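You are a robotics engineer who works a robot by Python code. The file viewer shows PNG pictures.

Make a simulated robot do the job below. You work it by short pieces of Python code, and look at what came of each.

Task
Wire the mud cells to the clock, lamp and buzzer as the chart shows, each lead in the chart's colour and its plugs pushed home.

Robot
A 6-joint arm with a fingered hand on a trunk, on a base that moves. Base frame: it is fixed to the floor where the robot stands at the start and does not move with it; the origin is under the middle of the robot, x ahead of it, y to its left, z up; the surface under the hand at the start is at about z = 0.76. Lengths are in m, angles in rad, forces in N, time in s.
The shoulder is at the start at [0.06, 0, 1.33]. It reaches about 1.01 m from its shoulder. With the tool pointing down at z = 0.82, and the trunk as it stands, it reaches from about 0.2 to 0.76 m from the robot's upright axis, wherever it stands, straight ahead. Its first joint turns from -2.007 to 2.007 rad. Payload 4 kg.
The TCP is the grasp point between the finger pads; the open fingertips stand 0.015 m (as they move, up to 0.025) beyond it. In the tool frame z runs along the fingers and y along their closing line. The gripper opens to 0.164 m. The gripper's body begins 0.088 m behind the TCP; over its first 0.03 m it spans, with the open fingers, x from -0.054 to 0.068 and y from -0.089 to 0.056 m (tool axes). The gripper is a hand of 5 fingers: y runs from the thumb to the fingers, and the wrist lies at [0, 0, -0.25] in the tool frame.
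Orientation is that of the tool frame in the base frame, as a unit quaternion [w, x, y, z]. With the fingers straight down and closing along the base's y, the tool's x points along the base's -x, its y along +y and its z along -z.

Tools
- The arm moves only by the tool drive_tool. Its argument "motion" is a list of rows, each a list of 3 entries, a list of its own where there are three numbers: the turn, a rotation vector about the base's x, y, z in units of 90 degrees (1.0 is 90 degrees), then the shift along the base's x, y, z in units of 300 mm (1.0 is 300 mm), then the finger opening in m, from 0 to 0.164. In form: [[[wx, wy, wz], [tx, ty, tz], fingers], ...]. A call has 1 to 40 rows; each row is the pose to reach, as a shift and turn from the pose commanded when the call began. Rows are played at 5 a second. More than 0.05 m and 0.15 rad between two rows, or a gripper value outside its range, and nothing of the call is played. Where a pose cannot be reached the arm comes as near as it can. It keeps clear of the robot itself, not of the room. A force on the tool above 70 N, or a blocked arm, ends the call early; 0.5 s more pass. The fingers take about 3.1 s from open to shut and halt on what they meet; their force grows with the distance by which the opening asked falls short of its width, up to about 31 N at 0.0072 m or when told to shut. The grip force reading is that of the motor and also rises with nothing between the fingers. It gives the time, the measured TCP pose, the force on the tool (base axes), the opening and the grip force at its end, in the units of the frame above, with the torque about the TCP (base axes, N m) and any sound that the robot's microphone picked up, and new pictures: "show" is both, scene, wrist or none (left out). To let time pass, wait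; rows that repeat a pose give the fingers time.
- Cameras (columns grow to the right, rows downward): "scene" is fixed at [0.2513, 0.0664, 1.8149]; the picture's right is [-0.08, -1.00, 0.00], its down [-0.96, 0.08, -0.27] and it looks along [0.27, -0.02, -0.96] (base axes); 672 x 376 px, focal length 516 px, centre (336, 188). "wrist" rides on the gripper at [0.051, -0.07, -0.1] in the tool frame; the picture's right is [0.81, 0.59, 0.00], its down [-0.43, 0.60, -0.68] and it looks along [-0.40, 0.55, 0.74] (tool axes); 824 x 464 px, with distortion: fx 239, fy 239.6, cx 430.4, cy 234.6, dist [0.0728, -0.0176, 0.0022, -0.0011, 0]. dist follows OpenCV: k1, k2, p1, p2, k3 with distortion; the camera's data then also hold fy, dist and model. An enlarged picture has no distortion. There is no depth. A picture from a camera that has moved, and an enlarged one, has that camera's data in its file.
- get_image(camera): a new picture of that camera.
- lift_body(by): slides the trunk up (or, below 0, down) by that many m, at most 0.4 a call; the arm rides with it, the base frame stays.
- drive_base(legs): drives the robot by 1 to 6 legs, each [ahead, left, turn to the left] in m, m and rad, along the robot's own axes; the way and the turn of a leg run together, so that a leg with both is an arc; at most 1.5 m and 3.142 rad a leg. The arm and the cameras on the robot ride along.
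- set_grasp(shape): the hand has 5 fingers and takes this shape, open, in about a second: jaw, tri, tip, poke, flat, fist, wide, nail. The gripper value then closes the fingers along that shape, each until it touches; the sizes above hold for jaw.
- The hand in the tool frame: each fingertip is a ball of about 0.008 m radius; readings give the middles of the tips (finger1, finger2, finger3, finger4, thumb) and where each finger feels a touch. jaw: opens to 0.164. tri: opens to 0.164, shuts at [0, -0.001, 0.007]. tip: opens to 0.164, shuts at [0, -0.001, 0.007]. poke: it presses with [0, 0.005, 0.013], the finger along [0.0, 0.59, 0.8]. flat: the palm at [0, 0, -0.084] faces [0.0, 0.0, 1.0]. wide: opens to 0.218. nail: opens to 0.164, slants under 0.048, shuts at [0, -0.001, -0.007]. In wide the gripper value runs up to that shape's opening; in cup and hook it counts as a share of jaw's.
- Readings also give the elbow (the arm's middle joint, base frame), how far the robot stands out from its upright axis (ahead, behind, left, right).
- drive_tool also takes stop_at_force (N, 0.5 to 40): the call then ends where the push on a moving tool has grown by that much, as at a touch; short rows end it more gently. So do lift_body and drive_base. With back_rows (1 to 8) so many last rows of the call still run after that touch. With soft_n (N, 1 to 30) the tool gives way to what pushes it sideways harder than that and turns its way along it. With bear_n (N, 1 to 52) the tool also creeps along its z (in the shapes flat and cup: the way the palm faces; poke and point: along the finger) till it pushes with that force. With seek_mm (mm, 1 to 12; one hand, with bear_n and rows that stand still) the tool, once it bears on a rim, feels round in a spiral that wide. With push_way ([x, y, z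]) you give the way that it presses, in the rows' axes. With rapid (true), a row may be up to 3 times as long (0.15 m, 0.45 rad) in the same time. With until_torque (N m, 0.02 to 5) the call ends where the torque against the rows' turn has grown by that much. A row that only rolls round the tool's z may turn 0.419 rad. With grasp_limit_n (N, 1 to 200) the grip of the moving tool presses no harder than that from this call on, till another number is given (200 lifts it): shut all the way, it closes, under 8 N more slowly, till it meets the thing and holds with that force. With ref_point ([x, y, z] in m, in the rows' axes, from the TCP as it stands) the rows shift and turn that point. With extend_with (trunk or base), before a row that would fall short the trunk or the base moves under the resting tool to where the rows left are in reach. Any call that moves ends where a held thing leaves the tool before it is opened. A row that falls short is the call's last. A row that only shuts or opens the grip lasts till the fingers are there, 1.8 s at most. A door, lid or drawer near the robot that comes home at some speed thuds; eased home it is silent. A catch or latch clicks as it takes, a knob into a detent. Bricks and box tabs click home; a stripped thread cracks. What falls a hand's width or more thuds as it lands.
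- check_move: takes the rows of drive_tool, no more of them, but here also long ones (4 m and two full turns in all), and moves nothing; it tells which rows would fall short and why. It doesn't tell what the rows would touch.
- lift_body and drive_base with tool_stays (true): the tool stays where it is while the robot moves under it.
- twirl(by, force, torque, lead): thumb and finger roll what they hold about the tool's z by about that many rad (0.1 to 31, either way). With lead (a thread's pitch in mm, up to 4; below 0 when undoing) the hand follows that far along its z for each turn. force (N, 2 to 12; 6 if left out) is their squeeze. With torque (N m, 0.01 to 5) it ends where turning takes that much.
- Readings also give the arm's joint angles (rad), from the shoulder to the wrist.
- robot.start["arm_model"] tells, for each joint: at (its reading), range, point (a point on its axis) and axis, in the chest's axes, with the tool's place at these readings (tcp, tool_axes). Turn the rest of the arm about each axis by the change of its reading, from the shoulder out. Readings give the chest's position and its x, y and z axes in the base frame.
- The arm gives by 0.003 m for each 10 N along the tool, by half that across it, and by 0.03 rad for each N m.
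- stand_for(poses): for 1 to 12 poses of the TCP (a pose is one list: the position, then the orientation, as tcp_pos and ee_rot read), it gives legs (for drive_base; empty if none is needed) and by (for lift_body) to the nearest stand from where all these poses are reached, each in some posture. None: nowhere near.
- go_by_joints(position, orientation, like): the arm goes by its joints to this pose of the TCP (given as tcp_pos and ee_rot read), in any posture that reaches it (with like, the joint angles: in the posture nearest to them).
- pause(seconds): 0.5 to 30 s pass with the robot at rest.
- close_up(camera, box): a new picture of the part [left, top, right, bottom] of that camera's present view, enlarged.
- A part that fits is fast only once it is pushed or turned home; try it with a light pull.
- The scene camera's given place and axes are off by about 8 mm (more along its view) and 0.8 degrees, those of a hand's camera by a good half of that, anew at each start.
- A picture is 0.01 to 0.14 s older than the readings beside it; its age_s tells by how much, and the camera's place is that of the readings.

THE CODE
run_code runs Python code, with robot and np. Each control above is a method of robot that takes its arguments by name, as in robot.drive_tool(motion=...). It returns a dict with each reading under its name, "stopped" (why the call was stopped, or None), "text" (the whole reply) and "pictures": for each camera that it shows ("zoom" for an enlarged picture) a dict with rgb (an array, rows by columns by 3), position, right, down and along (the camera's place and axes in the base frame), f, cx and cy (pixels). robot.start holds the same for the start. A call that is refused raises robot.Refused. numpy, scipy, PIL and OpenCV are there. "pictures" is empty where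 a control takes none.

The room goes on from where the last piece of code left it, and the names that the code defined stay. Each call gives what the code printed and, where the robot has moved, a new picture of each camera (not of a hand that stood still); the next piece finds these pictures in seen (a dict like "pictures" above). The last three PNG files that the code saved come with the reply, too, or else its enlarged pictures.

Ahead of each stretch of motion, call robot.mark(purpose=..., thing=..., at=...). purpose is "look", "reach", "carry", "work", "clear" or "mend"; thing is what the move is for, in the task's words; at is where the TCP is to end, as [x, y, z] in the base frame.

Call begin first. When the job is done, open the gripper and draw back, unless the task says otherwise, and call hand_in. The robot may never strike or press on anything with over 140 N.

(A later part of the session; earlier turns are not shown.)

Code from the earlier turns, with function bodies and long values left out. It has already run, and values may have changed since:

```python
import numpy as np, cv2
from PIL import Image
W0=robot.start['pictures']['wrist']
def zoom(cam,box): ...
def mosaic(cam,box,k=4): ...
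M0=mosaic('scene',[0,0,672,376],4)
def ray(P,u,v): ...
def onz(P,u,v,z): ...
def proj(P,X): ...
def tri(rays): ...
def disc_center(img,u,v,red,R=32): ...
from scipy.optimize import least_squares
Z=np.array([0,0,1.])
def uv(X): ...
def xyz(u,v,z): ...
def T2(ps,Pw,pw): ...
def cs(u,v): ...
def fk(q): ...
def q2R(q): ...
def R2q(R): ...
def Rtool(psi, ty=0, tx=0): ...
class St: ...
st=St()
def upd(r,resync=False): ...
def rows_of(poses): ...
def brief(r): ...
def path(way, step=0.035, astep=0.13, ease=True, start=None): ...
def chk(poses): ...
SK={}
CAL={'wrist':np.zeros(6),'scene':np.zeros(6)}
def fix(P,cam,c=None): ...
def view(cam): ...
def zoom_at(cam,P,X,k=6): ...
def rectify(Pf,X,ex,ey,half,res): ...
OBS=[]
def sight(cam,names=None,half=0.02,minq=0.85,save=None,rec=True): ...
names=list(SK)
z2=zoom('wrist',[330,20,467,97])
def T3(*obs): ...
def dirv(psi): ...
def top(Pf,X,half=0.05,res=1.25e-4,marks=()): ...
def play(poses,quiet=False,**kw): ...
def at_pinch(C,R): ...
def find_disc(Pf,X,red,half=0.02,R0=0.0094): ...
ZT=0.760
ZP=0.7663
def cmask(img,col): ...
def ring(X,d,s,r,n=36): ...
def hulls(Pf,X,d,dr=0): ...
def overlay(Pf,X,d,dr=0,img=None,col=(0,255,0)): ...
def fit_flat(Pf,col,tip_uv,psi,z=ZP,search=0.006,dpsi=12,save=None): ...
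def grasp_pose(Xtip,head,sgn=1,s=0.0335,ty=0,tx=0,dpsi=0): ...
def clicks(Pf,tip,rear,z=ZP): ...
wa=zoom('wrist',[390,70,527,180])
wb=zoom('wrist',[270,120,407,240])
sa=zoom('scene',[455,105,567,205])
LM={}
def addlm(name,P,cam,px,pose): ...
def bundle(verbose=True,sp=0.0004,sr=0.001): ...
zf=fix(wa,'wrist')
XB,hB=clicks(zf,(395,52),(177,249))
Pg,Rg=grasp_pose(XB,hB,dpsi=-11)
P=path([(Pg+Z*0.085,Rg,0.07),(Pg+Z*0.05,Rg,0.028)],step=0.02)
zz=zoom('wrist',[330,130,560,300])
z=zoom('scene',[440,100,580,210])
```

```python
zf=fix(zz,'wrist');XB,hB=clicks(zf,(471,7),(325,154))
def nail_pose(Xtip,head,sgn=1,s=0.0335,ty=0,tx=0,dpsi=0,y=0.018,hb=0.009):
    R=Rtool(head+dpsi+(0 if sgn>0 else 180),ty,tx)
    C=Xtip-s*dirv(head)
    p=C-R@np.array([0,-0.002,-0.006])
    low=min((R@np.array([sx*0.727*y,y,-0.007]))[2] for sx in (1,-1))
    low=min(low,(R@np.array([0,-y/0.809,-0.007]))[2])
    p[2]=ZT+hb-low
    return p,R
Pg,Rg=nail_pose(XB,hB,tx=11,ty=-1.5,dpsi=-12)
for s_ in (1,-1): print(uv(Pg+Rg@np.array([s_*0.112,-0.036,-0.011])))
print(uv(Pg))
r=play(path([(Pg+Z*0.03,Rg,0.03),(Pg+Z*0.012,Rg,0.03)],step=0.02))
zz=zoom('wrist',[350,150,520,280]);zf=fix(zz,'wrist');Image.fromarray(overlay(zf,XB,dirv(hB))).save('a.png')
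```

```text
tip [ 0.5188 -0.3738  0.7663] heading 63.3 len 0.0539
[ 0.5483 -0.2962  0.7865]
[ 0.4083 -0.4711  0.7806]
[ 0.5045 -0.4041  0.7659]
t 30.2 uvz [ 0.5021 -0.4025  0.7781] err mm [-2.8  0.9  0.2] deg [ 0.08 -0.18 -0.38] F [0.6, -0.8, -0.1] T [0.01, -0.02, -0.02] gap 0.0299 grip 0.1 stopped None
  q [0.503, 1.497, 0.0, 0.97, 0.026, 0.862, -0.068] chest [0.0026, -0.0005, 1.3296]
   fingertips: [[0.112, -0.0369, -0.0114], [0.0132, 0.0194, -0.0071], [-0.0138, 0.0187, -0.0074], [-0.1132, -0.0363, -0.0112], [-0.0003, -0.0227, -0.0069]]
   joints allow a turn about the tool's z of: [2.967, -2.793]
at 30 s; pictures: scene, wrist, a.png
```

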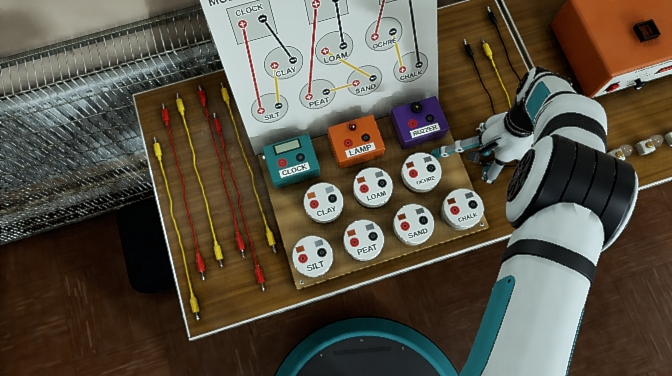

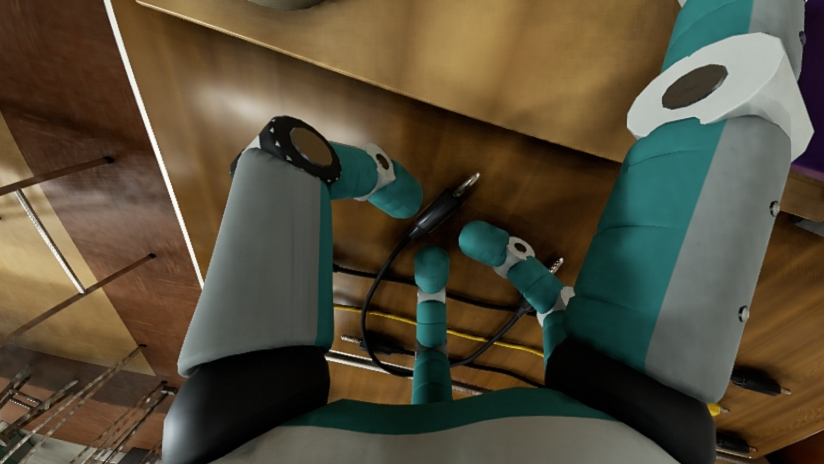

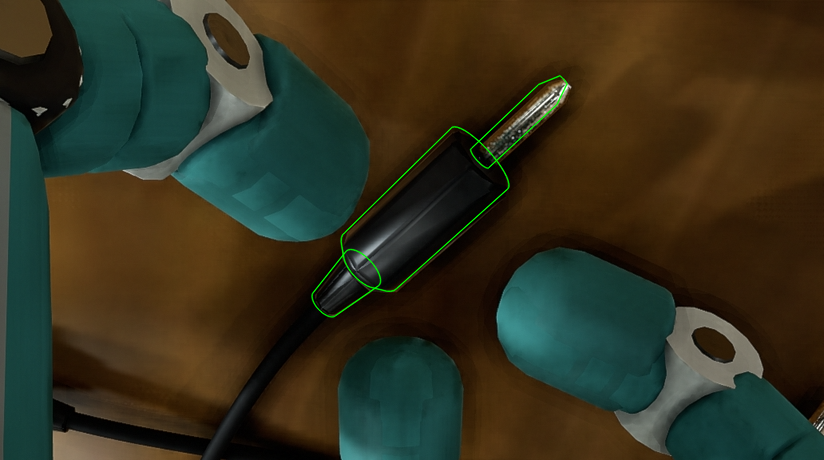

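```python
off=st.mp-st.p;off[2]=0
Pg2=Pg-0.5*off
r=play([(Pg2+Z*h,Rg,0.03) for h in (0.006,0.003,0.0015,0.0,-0.0015,-0.003,-0.0045)],stop_at_force=4)
p0=st.p.copy()
r=play([(p0-Z*0.0007,Rg,0.021),(p0-Z*0.0015,Rg,0.012),(p0-Z*0.0015,Rg,0.012)])
zz=zoom('wrist',[350,150,520,280]);Image.fromarray(zz['rgb']).save('a.png')
```

```text
t 32.7 uvz [ 0.5054 -0.4061  0.764 ] err mm [-0.2 -1.3 -0. ] deg [-0.02 -0.24 -0.37] F [0.6, -1.2, 1.6] T [-0.05, -0.05, -0.01] gap 0.0299 grip 0.0 stopped stopped in row 7: the force on the tool changed by as much as was asked; the commanded pose now lies on the row's line, as far along as the tool got
  q [0.501, 1.546, 0.0, 0.911, 0.024, 0.871, -0.066] chest [0.0023, -0.0005, 1.3296]
   fingertips: [[0.112, -0.0369, -0.0114], [0.0126, 0.0194, -0.0079], [-0.0135, 0.0173, -0.0083], [-0.1132, -0.0363, -0.0112], [-0.0003, -0.0227, -0.0069]]
   touch: [-, -, [-0.011, 0.0237, -0.0012], -, -]
   joints allow a turn about the tool's z of: [2.967, -2.793]
   stopped in row 7: the force on the tool changed by as much as was asked; the commanded pose now lies on the row's line, as far along as the tool got
t 34.4 uvz [ 0.5068 -0.4063  0.7655] err mm [ 1.3 -1.2  3. ] deg [-0.05 -0.39 -0.38] F [2.6, -1.1, 8.3] T [-0.01, 0.11, 0.0] gap 0.0134 grip 0.0 stopped None
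  q [0.503, 1.543, 0.0, 0.908, 0.024, 0.876, -0.066] chest [0.002, -0.0003, 1.3297]
   fingertips: [[0.1125, -0.0365, -0.0108], [0.0071, 0.0109, -0.0087], [-0.0075, 0.0104, -0.0081], [-0.1126, -0.037, -0.011], [-0.0007, -0.0098, -0.0113]]
   touch: [-, -, -, -, [-0.004, -0.0067, -0.0039]]
   joints allow a turn about the tool's z of: [2.967, -2.793]
at 35 s; pictures: scene, wrist, a.png
```

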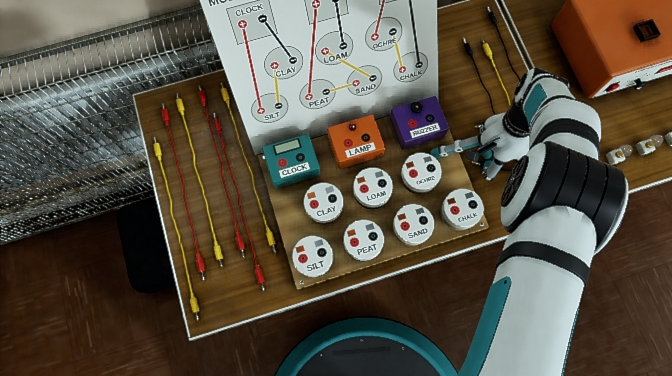

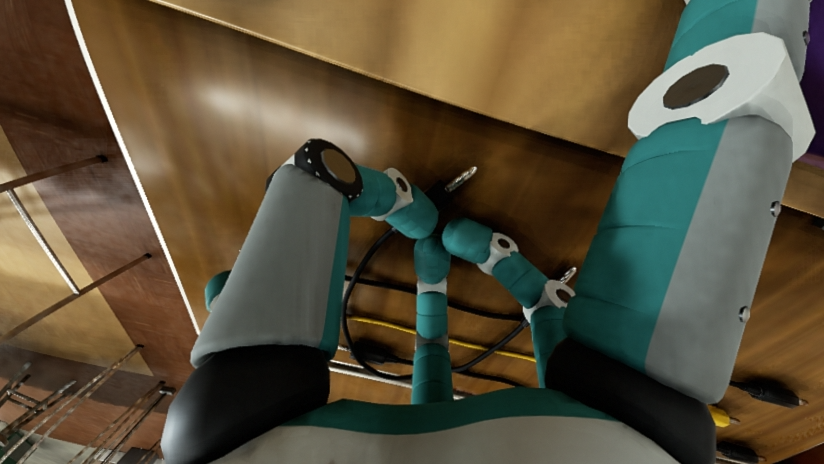

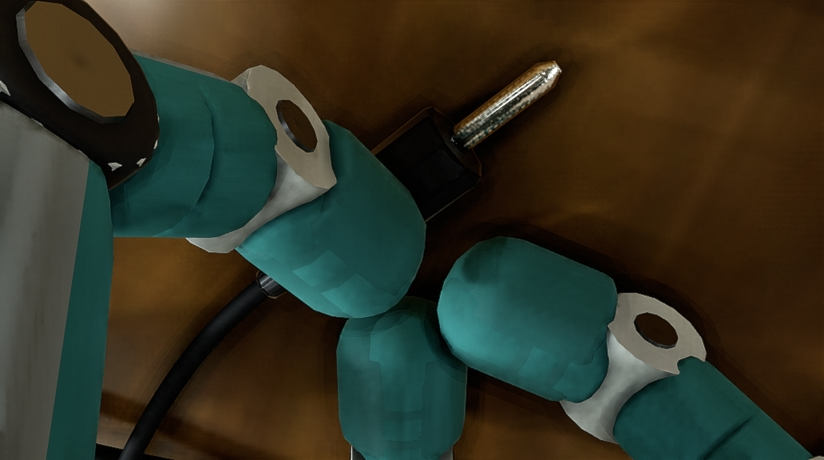

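```python
Xg=xyz(0.515,-0.370,ZP)
Pg,Rg=nail_pose(Xg,57,tx=4,ty=-3,dpsi=-14,hb=0.0085)
robot.mark(purpose='mend',thing='black lead, dropped plug',at=Pg.tolist())
r=play([(st.p+Z*0.006,st.R,0.02),(st.p+Z*0.014,st.R,0.03)]+path([(Pg+Z*0.018,Rg,0.03)],step=0.01,astep=0.07,start=(st.p+Z*0.014,st.R,0.03)))
zz=zoom('wrist',[350,150,520,280]);zf=fix(zz,'wrist');Image.fromarray(overlay(zf,Xg,dirv(57))).save('a.png')
```

```text
t 36.3 uvz [ 0.4979 -0.3991  0.7812] err mm [-0.1 -0.1 -0.3] deg [-0.15 -0.23 -0.21] F [0.5, 0.1, -0.7] T [-0.02, 0.01, 0.02] gap 0.0299 grip 0.0 stopped None
  q [0.52, 1.384, 0.0, 1.208, 0.098, 0.613, -0.007] chest [0.0023, -0.0005, 1.3296]
   fingertips: [[0.1123, -0.0368, -0.0125], [0.014, 0.0189, -0.0076], [-0.0133, 0.0179, -0.0073], [-0.1126, -0.037, -0.011], [-0.0002, -0.0234, -0.0083]]
   joints allow a turn about the tool's z of: [2.967, -2.967]
at 36 s; pictures: scene, wrist, a.png
```

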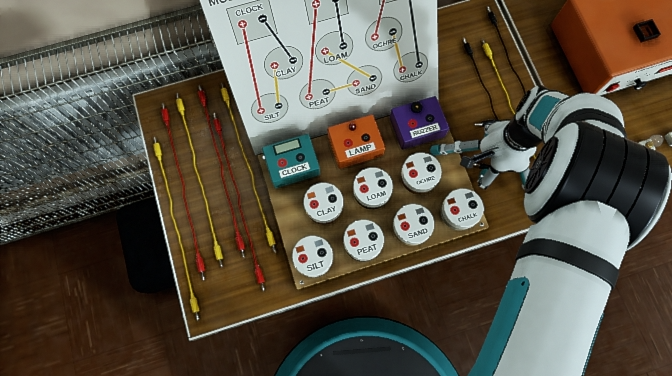

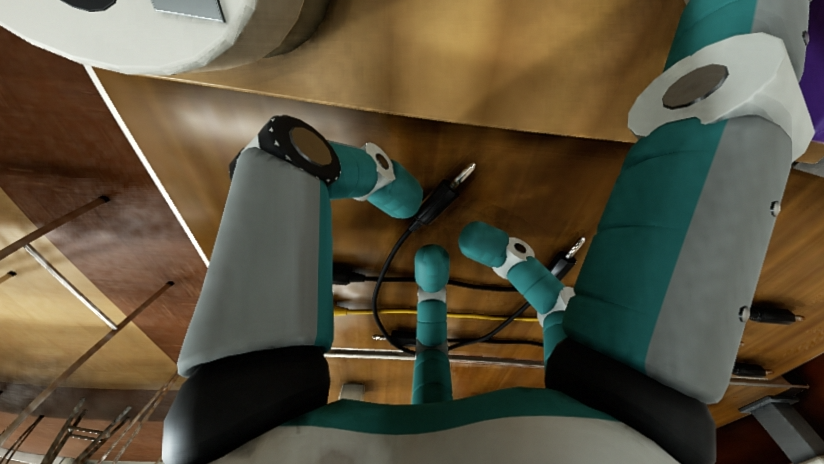

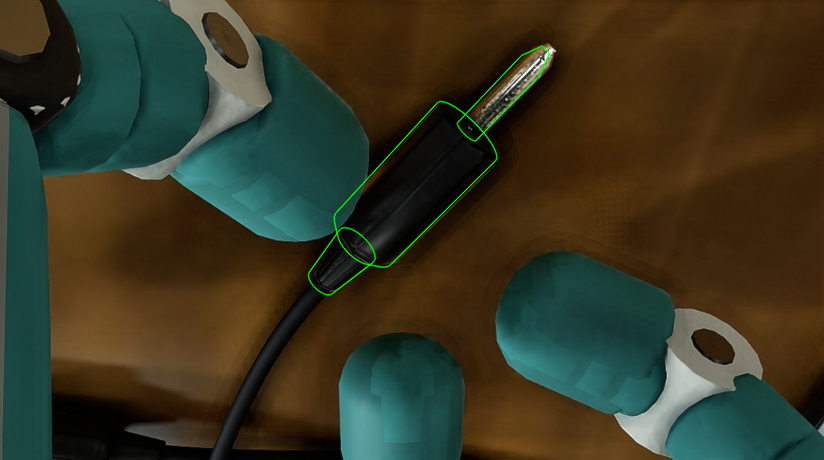

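```python
Pg,Rg=nail_pose(Xg+0.0005*dirv(20),57,tx=4,ty=-3,dpsi=-14,hb=0.0085)
r=play([(Pg+Z*h,Rg,0.03) for h in (0.009,0.004,0.0015,0.0,-0.001,-0.002,-0.003)],stop_at_force=5)
p0=st.p.copy()
r=play([(p0-Z*0.0005,Rg,0.02),(p0-Z*0.001,Rg,0.0),(p0-Z*0.001,Rg,0.0)],grasp_limit_n=5)
zz=zoom('wrist',[350,150,520,280]);Image.fromarray(zz['rgb']).save('a.png')
```

```text
t 38.4 uvz [ 0.4986 -0.3989  0.7605] err mm [ 0.1 -0.   0. ] deg [-0.04 -0.18 -0.06] F [0.4, -0.2, 2.9] T [0.0, -0.02, 0.03] gap 0.0301 grip 0.0 stopped None
  q [0.52, 1.44, 0.0, 1.152, 0.101, 0.611, -0.01] chest [0.0021, -0.0004, 1.3297]
   fingertips: [[0.1143, -0.037, -0.0125], [0.014, 0.0189, -0.0076], [-0.0127, 0.0176, -0.0085], [-0.1126, -0.037, -0.011], [0.0, -0.0232, -0.0068]]
   touch: [[0.1144, -0.035, -0.0053], -, [-0.0132, 0.0191, -0.0004], -, -]
   joints allow a turn about the tool's z of: [2.967, -2.967]
t 40.3 uvz [ 0.4987 -0.399   0.7634] err mm [ 0.2 -0.1  3.9] deg [-0.17  0.54 -0.28] F [-1.5, -1.0, 8.6] T [0.02, 0.38, 0.03] gap 0.0165 grip 4.4 stopped None
  q [0.517, 1.443, 0.0, 1.141, 0.087, 0.628, 0.007] chest [0.0017, 0.0011, 1.3297]
   fingertips: [[0.1122, -0.0372, -0.0106], [0.0083, 0.0116, -0.0087], [-0.0084, 0.0116, -0.0087], [-0.1053, -0.0353, -0.0049], [0.0005, -0.0145, -0.0088]]
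   touch: [[0.1121, -0.0365, -0.0039], -, [-0.0084, 0.0056, -0.0037], [-0.1062, -0.0341, 0.0006], [0.0017, -0.0081, -0.0048]]
   joints allow a turn about the tool's z of: [2.967, -2.967]
at 40 s; pictures: scene, wrist, a.png
```

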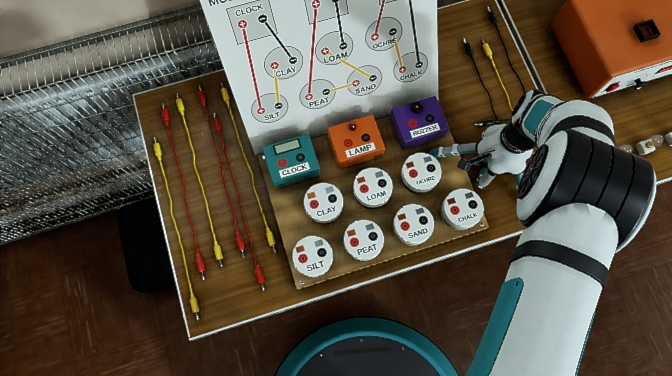

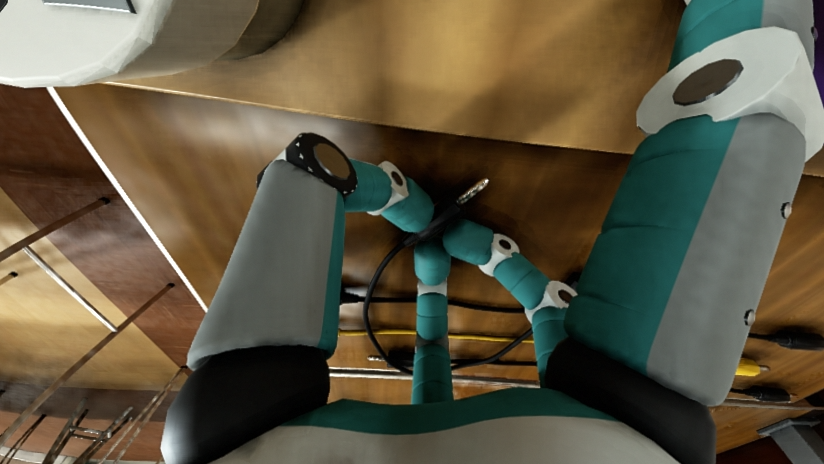

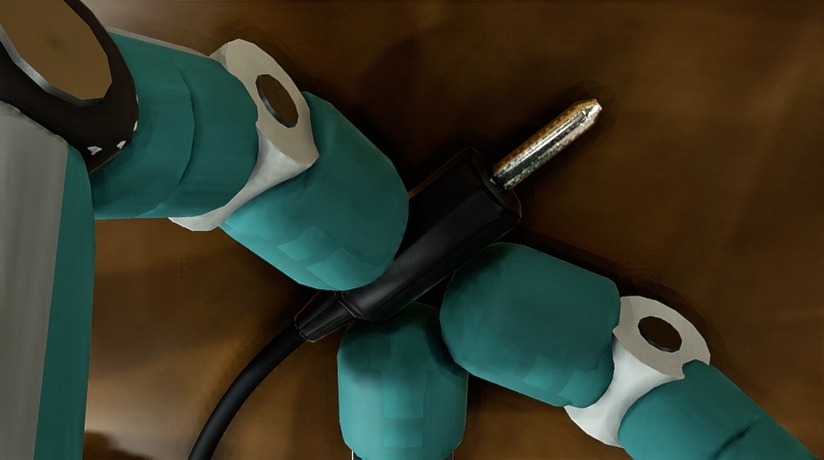

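```python
p0=st.p.copy()
r=play([(p0,Rg,0.023),(p0,Rg,0.023)],grasp_limit_n=200)
r=play([(p0,Rg,0.012),(p0,Rg,0.012)])
zz=zoom('wrist',[350,150,520,280]);Image.fromarray(zz['rgb']).save('a.png')
```

```text
t 42.9 uvz [ 0.4974 -0.3997  0.7658] err mm [-0.9 -1.1  6.3] deg [ 0.08  1.05 -0.11] F [0.1, 0.0, 3.1] T [0.08, 0.09, 0.0] gap 0.0225 grip 0.1 stopped None
  q [0.518, 1.44, 0.0, 1.138, 0.084, 0.646, 0.01] chest [0.0027, -0.001, 1.3292]
   mean force: [-0.11, -0.18, 2.85]
   fingertips: [[0.1086, -0.0364, -0.0086], [0.01, 0.0153, -0.0097], [-0.0107, 0.0145, -0.0074], [-0.1037, -0.0341, -0.002], [0.0, -0.0175, -0.0075]]
   touch: [[0.1083, -0.0348, -0.0019], -, -, [-0.1031, -0.033, 0.0037], -]
   joints allow a turn about the tool's z of: [2.967, -2.967]
t 44.2 uvz [ 0.4965 -0.4004  0.7664] err mm [-1.6 -2.   6.9] deg [ 0.08  1.06 -0.27] F [-1.2, -0.8, 4.9] T [0.1, 0.11, 0.03] gap 0.013 grip 6.0 stopped None
  q [0.517, 1.438, 0.0, 1.138, 0.08, 0.648, 0.014] chest [0.0024, -0.0009, 1.3293]
   mean force: [-0.59, 0.17, 2.32]
   fingertips: [[0.1085, -0.0353, -0.0068], [0.0067, 0.0108, -0.0086], [-0.0081, 0.0098, -0.008], [-0.1012, -0.0328, -0.0007], [-0.0001, -0.0136, -0.009]]
   touch: [[0.1079, -0.035, -0.0006], [0.0072, 0.0039, -0.0008], [-0.0063, 0.0045, -0.0013], [-0.1011, -0.0311, 0.0058], [0.005, -0.008, -0.0018]]
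   joints allow a turn about the tool's z of: [2.967, -2.967]
at 44 s; pictures: scene, wrist, a.png
```

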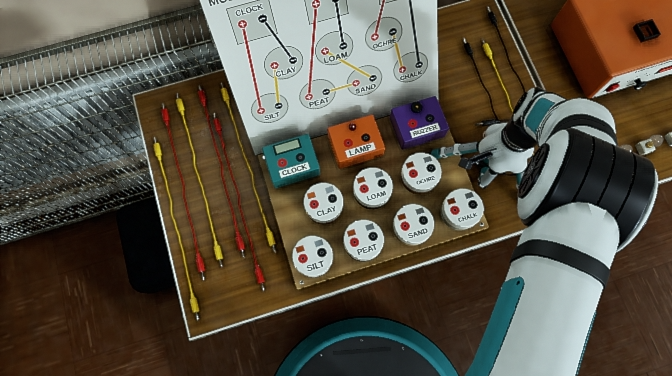

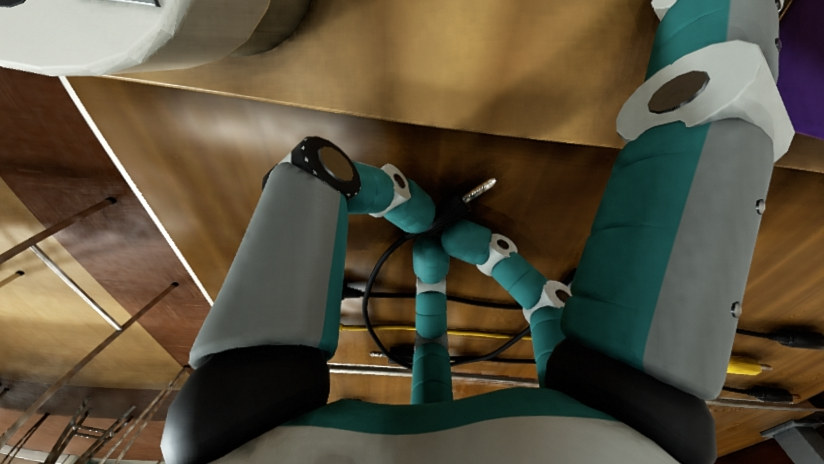

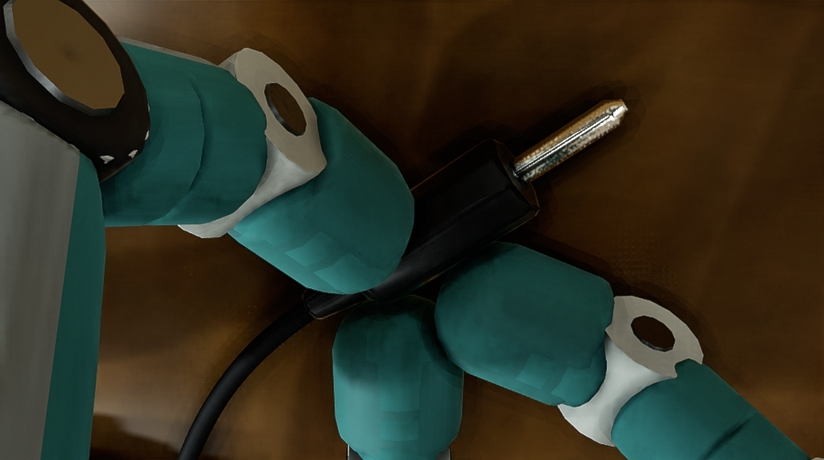

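```python
st.p,st.R=st.mp.copy(),st.mR.copy()
Rg=Rtool(43,-3.8,4)
r=play([(st.p+Z*0.003,st.R,0.024),(st.p+Z*0.010,Rg,0.032),(st.p+Z*0.012,Rg,0.032)])
zz=zoom('wrist',[350,150,520,280]);zf=fix(zz,'wrist');Image.fromarray(zz['rgb']).save('a.png')
```

```text
t 45.3 uvz [ 0.4978 -0.3987  0.7708] err mm [ 0.9  2.  -7.6] deg [-0.06 -0.95 -0.12] F [-1.0, -0.6, -0.1] T [-0.01, -0.01, -0.01] gap 0.0275 grip 0.0 stopped None
  q [0.527, 1.407, 0.0, 1.199, 0.14, 0.588, -0.052] chest [0.003, -0.0011, 1.3292]
   fingertips: [[0.1095, -0.0361, -0.008], [0.0117, 0.0173, -0.0084], [-0.0129, 0.0175, -0.0077], [-0.1065, -0.0349, -0.0054], [0.0002, -0.0222, -0.0076]]
   joints allow a turn about the tool's z of: [2.967, -2.967]
at 45 s; pictures: scene, wrist, a.png
```

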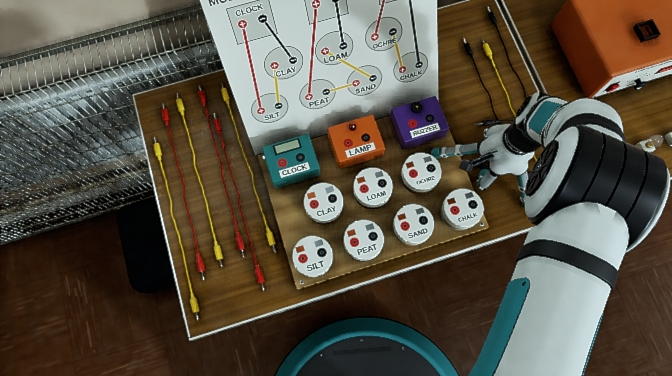

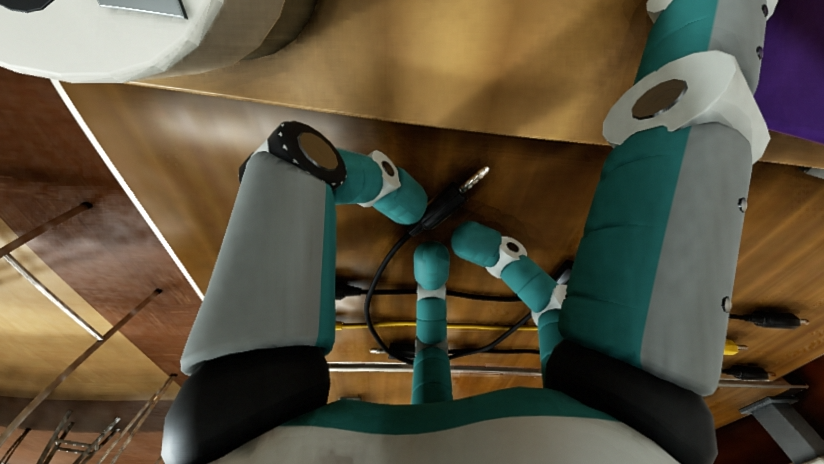

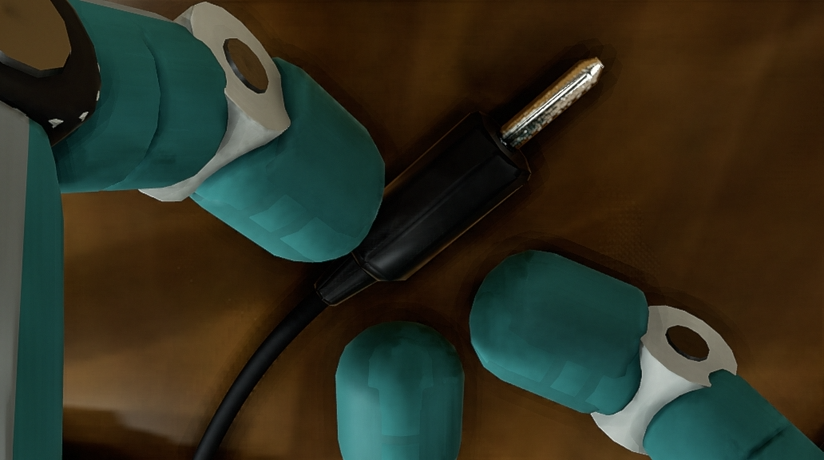

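```python
st.p,st.R=st.mp.copy(),st.mR.copy()
XB,hB=clicks(zf,(600,62),(323,294))
Pg,Rg=nail_pose(XB,hB,tx=4,ty=-3.8,dpsi=43-hB,hb=0.008)
r=play([(Pg+Z*0.010,Rg,0.036),(Pg+Z*0.008,Rg,0.036)])
print(uv(Pg))
```

```text
tip [ 0.5197 -0.3675  0.7663] heading 51.2 len 0.0553
t 46.2 uvz [ 0.5011 -0.3939  0.7708] err mm [ 0.8  0.7 -0.4] deg [-0.03 -0.04  0.18] F [-0.3, 0.1, 0.1] T [-0.01, 0.02, -0.01] gap 0.036 grip 0.0 stopped None
  q [0.517, 1.41, 0.0, 1.189, 0.126, 0.609, -0.033] chest [0.003, -0.0011, 1.3292]
   fingertips: [[0.108, -0.0353, -0.0075], [0.0149, 0.0216, -0.0082], [-0.0153, 0.0208, -0.0087], [-0.1108, -0.0357, -0.0097], [0.0001, -0.0252, -0.0077]]
   joints allow a turn about the tool's z of: [2.967, -2.967]
[ 0.5001 -0.3944  0.7632]
at 46 s; pictures: scene, wrist
```

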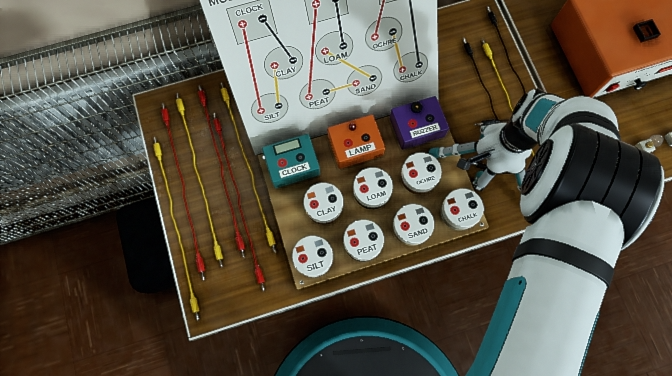

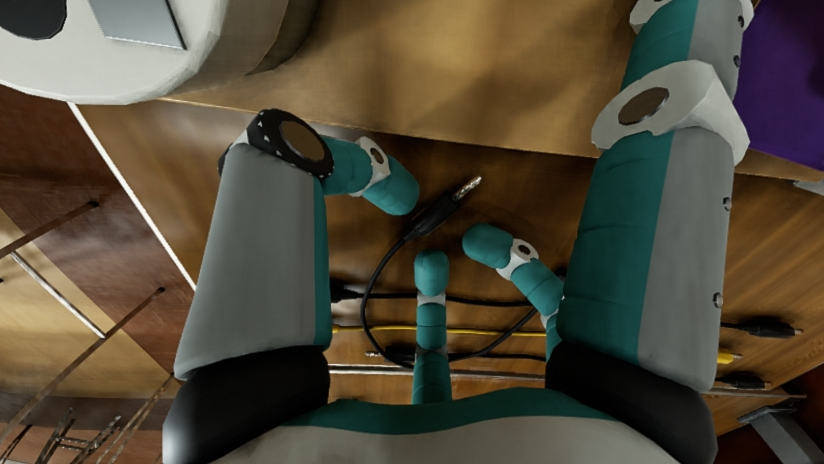

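```python
Pd=np.r_[Pg[:2]-0.5*(st.mp-st.p)[:2],0.7603]
r=play([(Pd+Z*0.004,Rg,0.032),(Pd+Z*0.001,Rg,0.028),(Pd,Rg,0.028),(Pd,Rg,0.028),(Pd,Rg,0.009),(Pd,Rg,0.009),(Pd+Z*0.006,Rg,0.009),(Pd+Z*0.014,Rg,0.009),(Pd+Z*0.018,Rg,0.009)])
zz=zoom('wrist',[350,150,520,280]);Image.fromarray(zz['rgb']).save('a.png')
```

```text
t 48.7 uvz [ 0.4998 -0.3945  0.7792] err mm [0.1 0.2 0.9] deg [-0.03 -0.04  0.18] F [0.4, -0.1, 0.2] T [-0.01, 0.0, 0.03] gap 0.0154 grip 20.1 stopped None
  q [0.518, 1.391, 0.0, 1.206, 0.126, 0.609, -0.037] chest [0.003, -0.0011, 1.3292]
   fingertips: [[0.0946, -0.0305, 0.0027], [0.0054, 0.0108, -0.0096], [-0.0078, 0.0101, -0.0099], [-0.0937, -0.0306, 0.003], [-0.0005, -0.0123, -0.0099]]
   touch: [-, [0.0048, 0.0042, -0.0033], [-0.0061, 0.0045, -0.0026], -, [0.0041, -0.008, -0.0035]]
   joints allow a turn about the tool's z of: [2.967, -2.967]
at 49 s; pictures: scene, wrist, a.png
```

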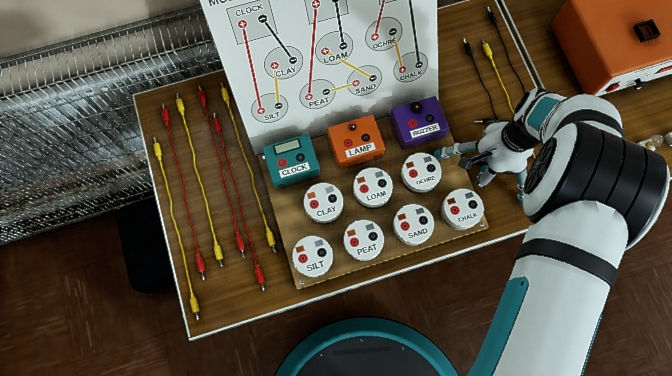

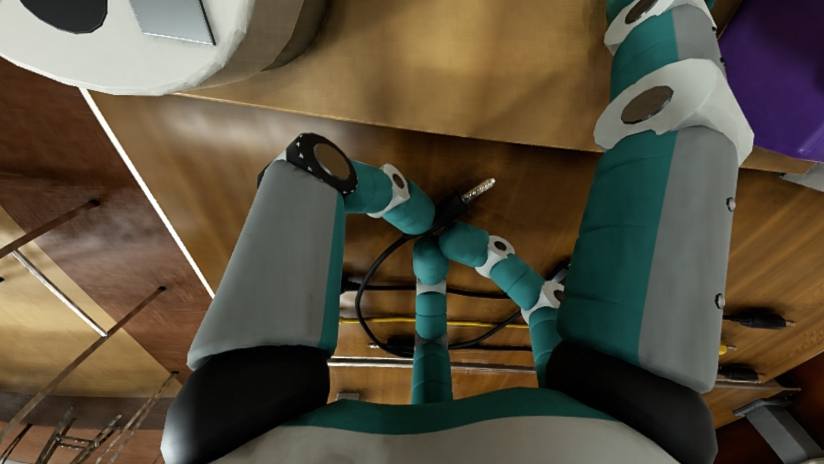

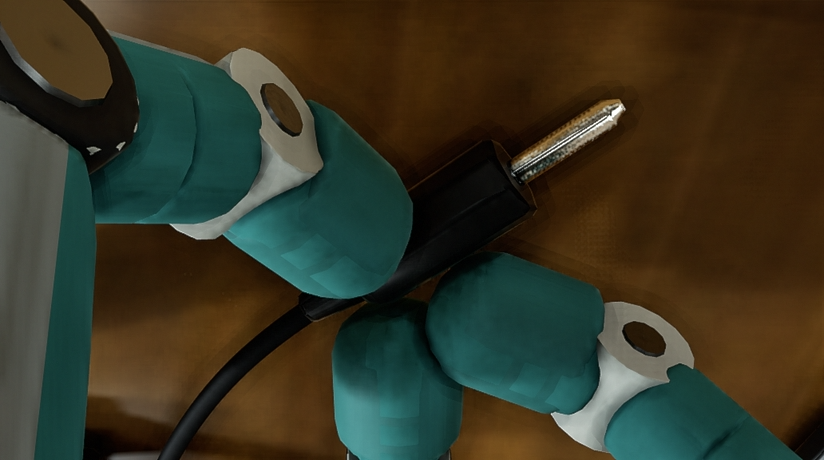

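```python
def tool_cam(Pf):
    # camera in the tool frame (nominal mount + calibration)
    Q=dict(Pf);Q.update(position=WM['position'],right=WM['right'],down=WM['down'],along=WM['along']);return fix(Q,'wrist')
_R=q2R([0,0,1,0]);_p=np.array([0.4118,-0.2791,1.0654])
WM=dict(position=np.array([0.051,-0.07,-0.1]),right=None)
As=[];ps=[]
for P_,l in ((W0,robot.start),(zz,st.last)):
    R_=q2R(l['ee_rot']);As.append(R_.T@np.array([P_['right'],P_['down'],P_['along']]).T);ps.append(R_.T@(P_['position']-np.array(l['tcp_pos'])))
print(As,ps)
A=np.mean(As,0);WM=dict(position=np.mean(ps,0),right=A[:,0],down=A[:,1],along=A[:,2])
def ony(Pt,px,y=-0.0018):
    d=ray(Pt,*px);return Pt['position']+d*(y-Pt['position'][1])/d[1]
Pt=tool_cam(zz);a=ony(Pt,(623,106));b=ony(Pt,(305,308));print(a,b,np.linalg.norm(a-b))
za=zz
r=robot.pause(seconds=2);upd(r);brief(r)
zz=zoom('wrist',[350,150,520,280]);Image.fromarray(zz['rgb']).save('a.png')
```

```text
[array([[ 0.8099, -0.4324, -0.3963],
       [ 0.5866,  0.5962,  0.5482],
       [-0.0007, -0.6764,  0.7365]]), array([[ 0.8092, -0.4326, -0.3976],
       [ 0.5875,  0.5935,  0.5501],
       [-0.002 , -0.6789,  0.7343]])] [array([ 0.0498, -0.0677, -0.1001]), array([ 0.0502, -0.0708, -0.098 ])]
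[ 0.0372 -0.0018  0.0028] [-0.0178 -0.0018 -0.0018] 0.05513358084439424
t 50.7 uvz [ 0.5004 -0.3954  0.7785] err mm [ 0.9 -0.5  0.2] deg [ 0.13 -0.08  0.17] F [0.1, 0.1, 0.5] T [0.04, -0.05, 0.01] gap 0.0151 grip 18.7 stopped None
  q [0.518, 1.389, 0.0, 1.208, 0.129, 0.609, -0.038] chest [0.0029, -0.0011, 1.3292]
   mean force: [0.3, 0.29, 0.55]
   fingertips: [[0.0899, -0.0291, 0.0048], [0.0068, 0.0106, -0.0088], [-0.0067, 0.0115, -0.0103], [-0.089, -0.0292, 0.0064], [0.0005, -0.0137, -0.0083]]
   touch: [[0.0883, -0.0288, 0.0125], [0.0083, 0.0036, -0.0028], [-0.005, 0.005, -0.0034], -, [0.0055, -0.0089, -0.0022]]
at 51 s; pictures: scene, wrist, a.png
```

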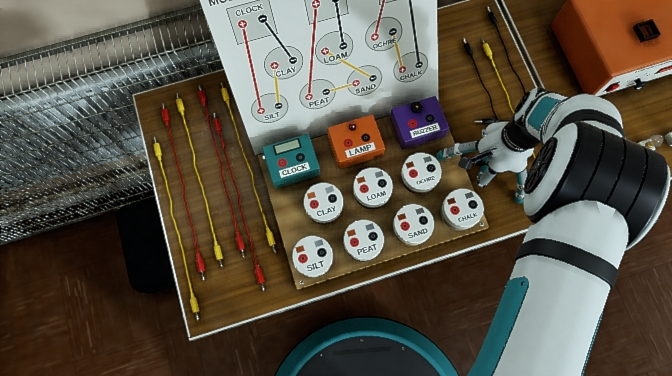

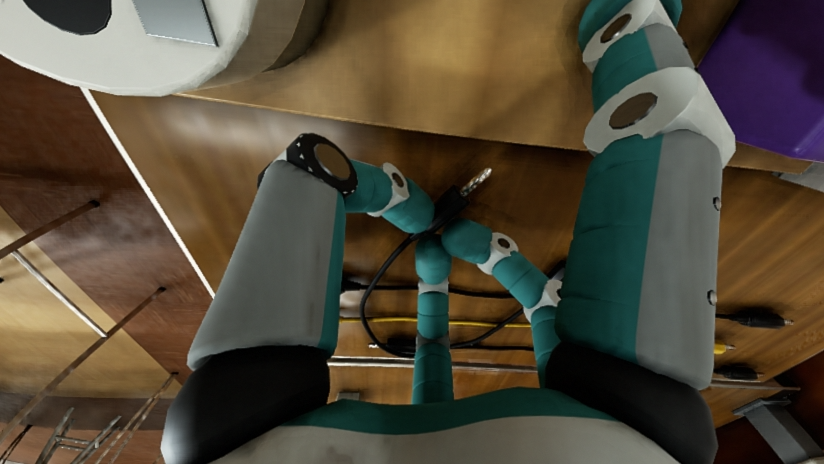

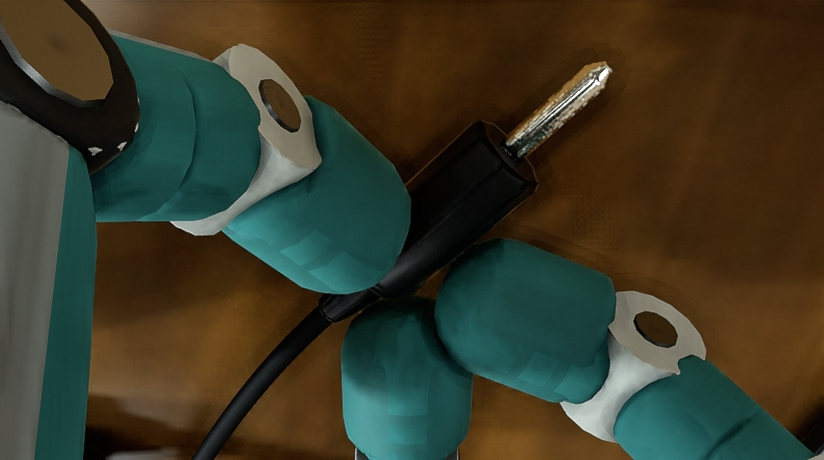

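```python
WM=dict(position=np.array([0.051,-0.07,-0.1]),right=A[:,0],down=A[:,1],along=A[:,2])
CP=np.array([0.001,-0.002,-0.001])
tilt=22;Rp=Rtool(93,tilt)
Twall=xyz(0.600,-0.3365,0.8150)
dW=dirv(93)
Cpre=Twall-0.036*(np.cos(np.radians(tilt))*dW-np.sin(np.radians(tilt))*Z)-0.012*dW+0.004*Z
gg=0.009
robot.mark(purpose='carry',thing='black lead, first plug',at=at_pinch(Cpre,Rp).tolist())
P=path([(xyz(0.505,-0.405,0.81),Rtool(45),gg),(xyz(0.56,-0.425,0.84),Rtool(75,8),gg),(xyz(0.601,-0.41,0.842),Rtool(92,19),gg),(at_pinch(Cpre,Rp),Rp,gg)],step=0.025,astep=0.12)
for p,R,g in P: print(uv(p+R@np.array([0.089,-0.029,0.006])),end=' ')
r=play(P,grasp_limit_n=9,show='wrist')
Wp=r['pictures']['wrist']
zz=zoom('wrist',[350,130,600,300]);Image.fromarray(zz['rgb']).save('a.png')
```

```text
[ 0.5454 -0.3156  0.7885] [ 0.5475 -0.3216  0.8042] [ 0.5507 -0.3242  0.8132] [ 0.5518 -0.3255  0.8179] [ 0.5523 -0.3272  0.8209] [ 0.553  -0.3298  0.8223] [ 0.5547 -0.3333  0.8216] [ 0.5584 -0.3355  0.8184] [ 0.5633 -0.3356  0.8142] [ 0.5684 -0.3318  0.809 ] [ 0.5708 -0.3142  0.7987] [ 0.5713 -0.3044  0.793 ] t 51.7 uvz [ 0.5038 -0.402   0.7995] err mm [ 1.  -0.2 -0.3] deg [ 0.16 -0.51  0.29] F [0.7, 0.0, -0.4] T [0.04, -0.04, 0.05] gap 0.0099 grip 10.6 stopped stopped in row 3: the held thing left the tool; the commanded pose is now the measured one
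  q [0.506, 1.323, 0.0, 1.279, 0.058, 0.553, 0.012] chest [0.0029, -0.0013, 1.3297]
   fingertips: [[0.0887, -0.0293, 0.0051], [0.0062, 0.0062, -0.0112], [-0.0071, 0.0067, -0.0104], [-0.0879, -0.0284, 0.0053], [0.0004, -0.0084, -0.0125]]
   joints allow a turn about the tool's z of: [2.967, -2.967]
   stopped in row 3: the held thing left the tool; the commanded pose is now the measured one
at 52 s; pictures: scene, wrist, a.png
```

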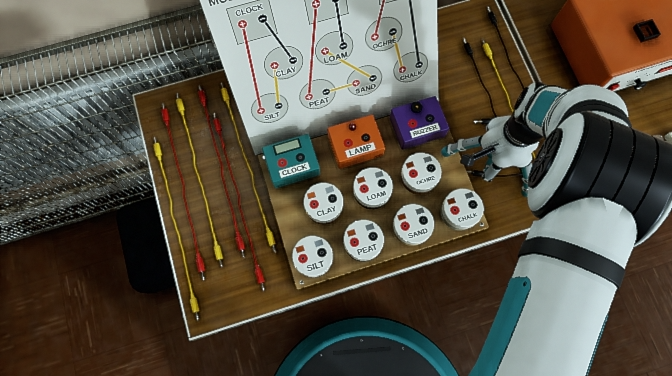

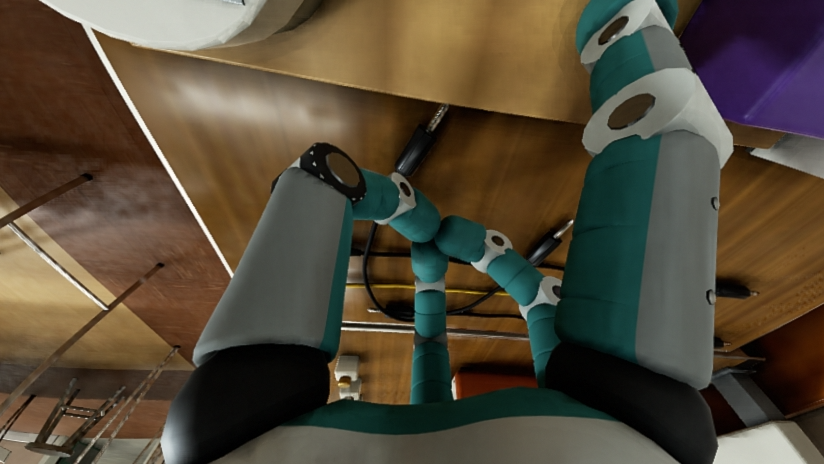

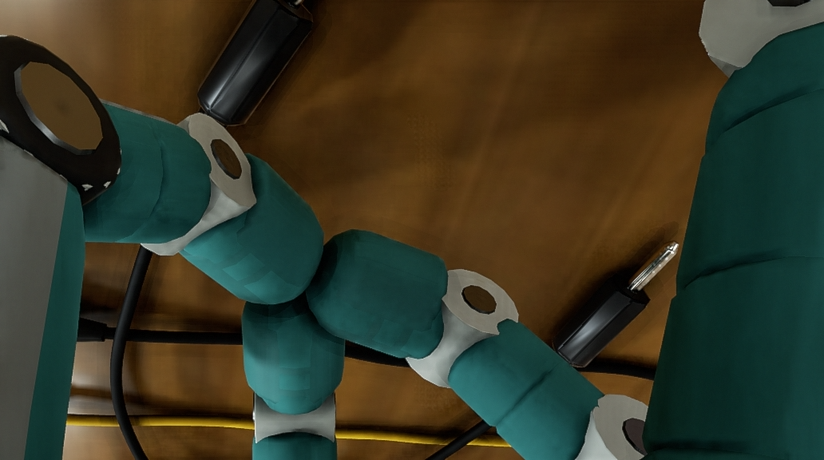

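```python
st.p,st.R=st.mp.copy(),st.mR.copy()
Wt=tool_cam(W0)
def onplane(Pt,px,n,c):
    d=ray(Pt,*px);return Pt['position']+d*(c-Pt['position']@n)/(d@n)
n2=np.array([0.809,-0.588,0]);r2=np.array([0.588,0.809,0])
for lab,tp,td,fp,fd in (('gap32',(338,167),(399,177),(556,293),(511,238)),('shut13',(357,188),(414,196),(537,290),(490,234))):
    a=onplane(Wt,tp,np.array([1.,0,0]),0.0105);b=onplane(Wt,td,np.array([1.,0,0]),0.009)
    c=onplane(Wt,fp,n2,0.0105);d=onplane(Wt,fd,n2,0.009)
    print(lab,'thumb PIP',a[1:],'DIP',b[1:],'f2 PIP',c@r2,c[2],'DIP',d@r2,d[2])
print('open',onplane(Wt,(254,112),np.array([1.,0,0]),0.0105),onplane(Wt,(266,38),np.array([1.,0,0]),0.009))
zw=zoom('wrist',[330,80,600,330]);zf=fix(zw,'wrist');Image.fromarray(zw['rgb']).save('a.png')
Mf=fix(M0,'scene')
for n,(u,v) in dict(tblNL=(757,1355),tblN1=(1240,1197),tblN2=(1990,965),tblFL=(535,380)).items(): print(n,uv(onz(Mf,u,v,0.76)))
Image.fromarray(top(Mf,xyz(0.35,-0.15,0.76),(0.46,0.08),8e-4)).save('b.png')
R_=st.mR;print(R_.T@(Wp['position']-st.mp),R_.T@(zw['position']-st.mp))
```

```text
gap32 thumb PIP [-0.0573 -0.0405] DIP [-0.0356 -0.0121] f2 PIP 0.05152333300953791 -0.039608788335437954 DIP 0.040304732608691836 -0.007784002409535459
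shut13 thumb PIP [-0.0505 -0.0417] DIP [-0.0258 -0.0138] f2 PIP 0.042147012981364994 -0.04023147541903576 DIP 0.02800656025412136 -0.00883265326867147
open [ 0.0105 -0.0752 -0.0467] [ 0.009  -0.0872 -0.0156]
tblNL [0.3498 0.2842 0.76  ]
tblN1 [0.3502 0.0381 0.76  ]
tblN2 [ 0.3445 -0.3615  0.76  ]
tblFL [0.8959 0.282  0.76  ]
[ 0.0495 -0.0711 -0.1006] [ 0.0495 -0.0711 -0.1006]
at 52 s; pictures: a.png, b.png
```

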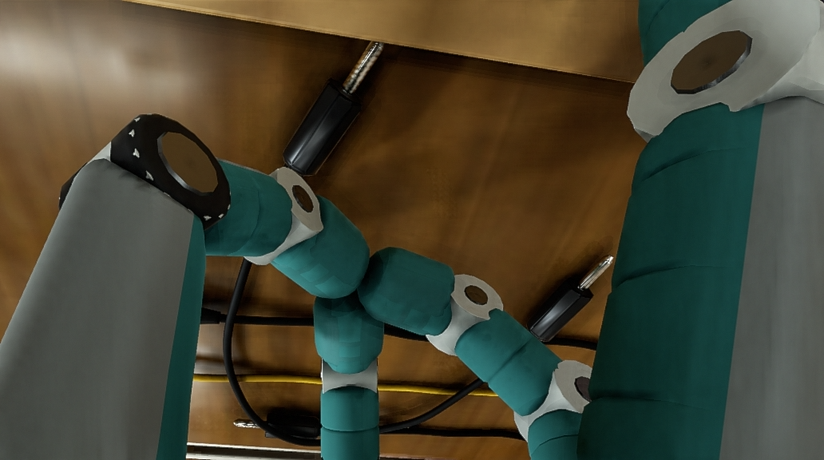

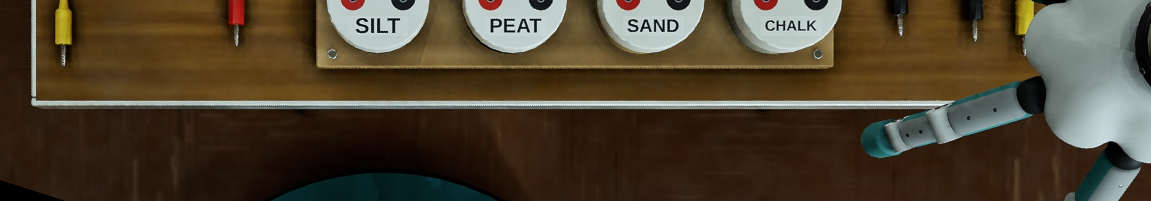

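```python
UE=0.3455
AZ=np.radians([-18,54,126,198,270])
def hand_pts(g):
    r=g/2+0.008;t=(r-0.013)/(0.09-0.013)
    dip=(0.027+(r-0.013)*0.86-0.006*t*t,-0.012-0.003*t);pip=(0.046+(r-0.013)*0.68-0.023*t*t,-0.041-0.005*t)
    chain=[(r,0.007,0.009),(dip[0],dip[1],0.0095),(pip[0],pip[1],0.0115),(0.042,-0.092,0.012)]
    P=[];lab=[]
    for i,a in enumerate(AZ):
        for j,(c0,c1) in enumerate(zip(chain[:-1],chain[1:])):
            for s in np.linspace(0,1,6,endpoint=False):
                c=np.array(c0)*(1-s)+np.array(c1)*s;P.append([c[0]*np.cos(a),c[0]*np.sin(a),c[1],c[2]]);lab.append('f%d.%d'%(i+1,j))
    for zz_ in (-0.11,-0.135,-0.17,-0.21,-0.25): P.append([0,0,zz_,0.056 if zz_>-0.14 else 0.05]);lab.append('body')
    P.append([0.052,-0.072,-0.104,0.019]);lab.append('cam')
    P.append([0.035,-0.048,-0.125,0.012]);lab.append('cam')
    return np.array(P),lab
def sd_box(Q,lo,hi):
    c=(np.array(lo)+hi)/2;h=(np.array(hi)-lo)/2;q=np.abs(Q-c)-h
    return np.linalg.norm(np.maximum(q,0),axis=1)+np.minimum(q.max(1),0)
def sd_cyl(Q,c,R,z0,z1):
    q=np.c_[np.hypot(Q[:,0]-c[0],Q[:,1]-c[1])-R,np.abs(Q[:,2]-(z0+z1)/2)-(z1-z0)/2]
    return np.linalg.norm(np.maximum(q,0),axis=1)+np.minimum(q.max(1),0)
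PLUGGED=set()
def scene_sd(Q):
    ZS=SK['LOAM+'][2]
    D={'table':sd_box(Q,[UE,-0.575,0.73],[0.896,0.288,0.76]),'table2':sd_box(Q,[UE,-1.5,0.73],[0.896,-0.585,0.76]),'board':sd_box(Q,[0.374,-0.352,0.76],[0.669,0.057,0.774])}
    for n in ('CLAY','LOAM','OCHRE','SILT','PEAT','SAND','CHALK'):
        c=uv((SK[n+'+']+SK[n+'-'])/2);D[n]=sd_cyl(Q,(c[0]-0.004,c[1]),0.0395,0.774,ZS)
    for n in ('CLOCK','LAMP','BUZZER'):
        c=uv((SK[n+'+']+SK[n+'-'])/2);D[n]=sd_box(Q,[c[0]-0.033,c[1]-0.05,0.774],[c[0]+0.043,c[1]+0.05,ZS])
        if n!='CLOCK': D[n+'top']=sd_cyl(Q,(c[0]+0.025,c[1]),0.011 if n=='BUZZER' else 0.007,ZS,ZS+0.016)
    a=np.radians(32);Qc=np.c_[(Q[:,0]-0.669)*np.cos(a)-(Q[:,2]-0.77)*np.sin(a),Q[:,1],(Q[:,0]-0.669)*np.sin(a)+(Q[:,2]-0.77)*np.cos(a)]
    D['chart']=sd_box(Qc,[0,-0.353,-0.01],[0.005,0.058,0.36])
    for k in PLUGGED:
        c=uv(SK[k]);D['plug'+k]=np.minimum(sd_cyl(Q,c,0.007,ZS,ZS+0.028),sd_cyl(Q,c,0.004,ZS,ZS+0.045))
    return D
def clear(p,R,g,skip=()):
    H,lab=hand_pts(g);Q=uv(p+H[:,:3]@R.T);best=(9,'','')
    for k,d in scene_sd(Q).items():
        if k in skip: continue
        d=d-H[:,3];i=d.argmin()
        if d[i]<best[0]: best=(round(float(d[i]),4),k,lab[i])
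    return best
def clear_path(P,skip=()):
    c=[clear(*x,skip=skip)+(i,) for i,x in enumerate(P)];print('min clearance',min(c),'of',len(P),'rows');return c
XB,hB=clicks(zf,(380,40),(303,166))
robot.mark(purpose='mend',thing='black lead, dropped plug',at=xyz(0.48,-0.42,0.865).tolist())
r=play(path([(xyz(0.49,-0.415,0.84),Rtool(35),0.03),(xyz(0.48,-0.42,0.865),Rtool(10,0,6),0.05)],step=0.025),grasp_limit_n=200)
r=robot.set_grasp(shape='jaw');upd(r);st.g=0.164;brief(r)
zw=zoom('wrist',[300,20,600,250]);zf=fix(zw,'wrist');Image.fromarray(overlay(zf,XB,dirv(hB))).save('a.png')
```

```text
tip [ 0.5019 -0.3517  0.7663] heading 66.0 len 0.0434
t 53.6 uvz [ 0.4797 -0.42    0.8639] err mm [-0.3 -0.1 -1.1] deg [ 0.22  0.47 -0.18] F [0.4, -0.1, -0.3] T [-0.02, 0.04, 0.03] gap 0.0487 grip 0.1 stopped None
  q [0.567, 1.192, 0.0, 1.339, 0.091, 0.703, 0.536] chest [0.0026, -0.0009, 1.3296]
   fingertips: [[0.1131, -0.0373, -0.011], [0.0188, 0.0269, -0.0074], [-0.0193, 0.0254, -0.0067], [-0.113, -0.0367, -0.011], [0.0003, -0.0333, -0.0073]]
   joints allow a turn about the tool's z of: [2.443, -3.491]
t 54.5 uvz [ 0.4796 -0.4203  0.8638] err mm [-0.3 -0.4 -1.2] deg [ 0.13  0.33 -0.07] F [-0.5, -0.1, -0.4] T [-0.01, 0.01, -0.02] gap 0.1542 grip 0.1 stopped None
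  q [0.567, 1.194, 0.0, 1.339, 0.089, 0.702, 0.534] chest [0.0027, -0.0008, 1.3296]
   fingertips: [[0.0859, -0.028, 0.006], [0.0525, 0.0726, 0.0056], [-0.0512, 0.0714, 0.0077], [-0.0874, -0.028, 0.0061], [0.0, -0.0866, 0.007]]
at 55 s; pictures: scene, wrist, a.png
```

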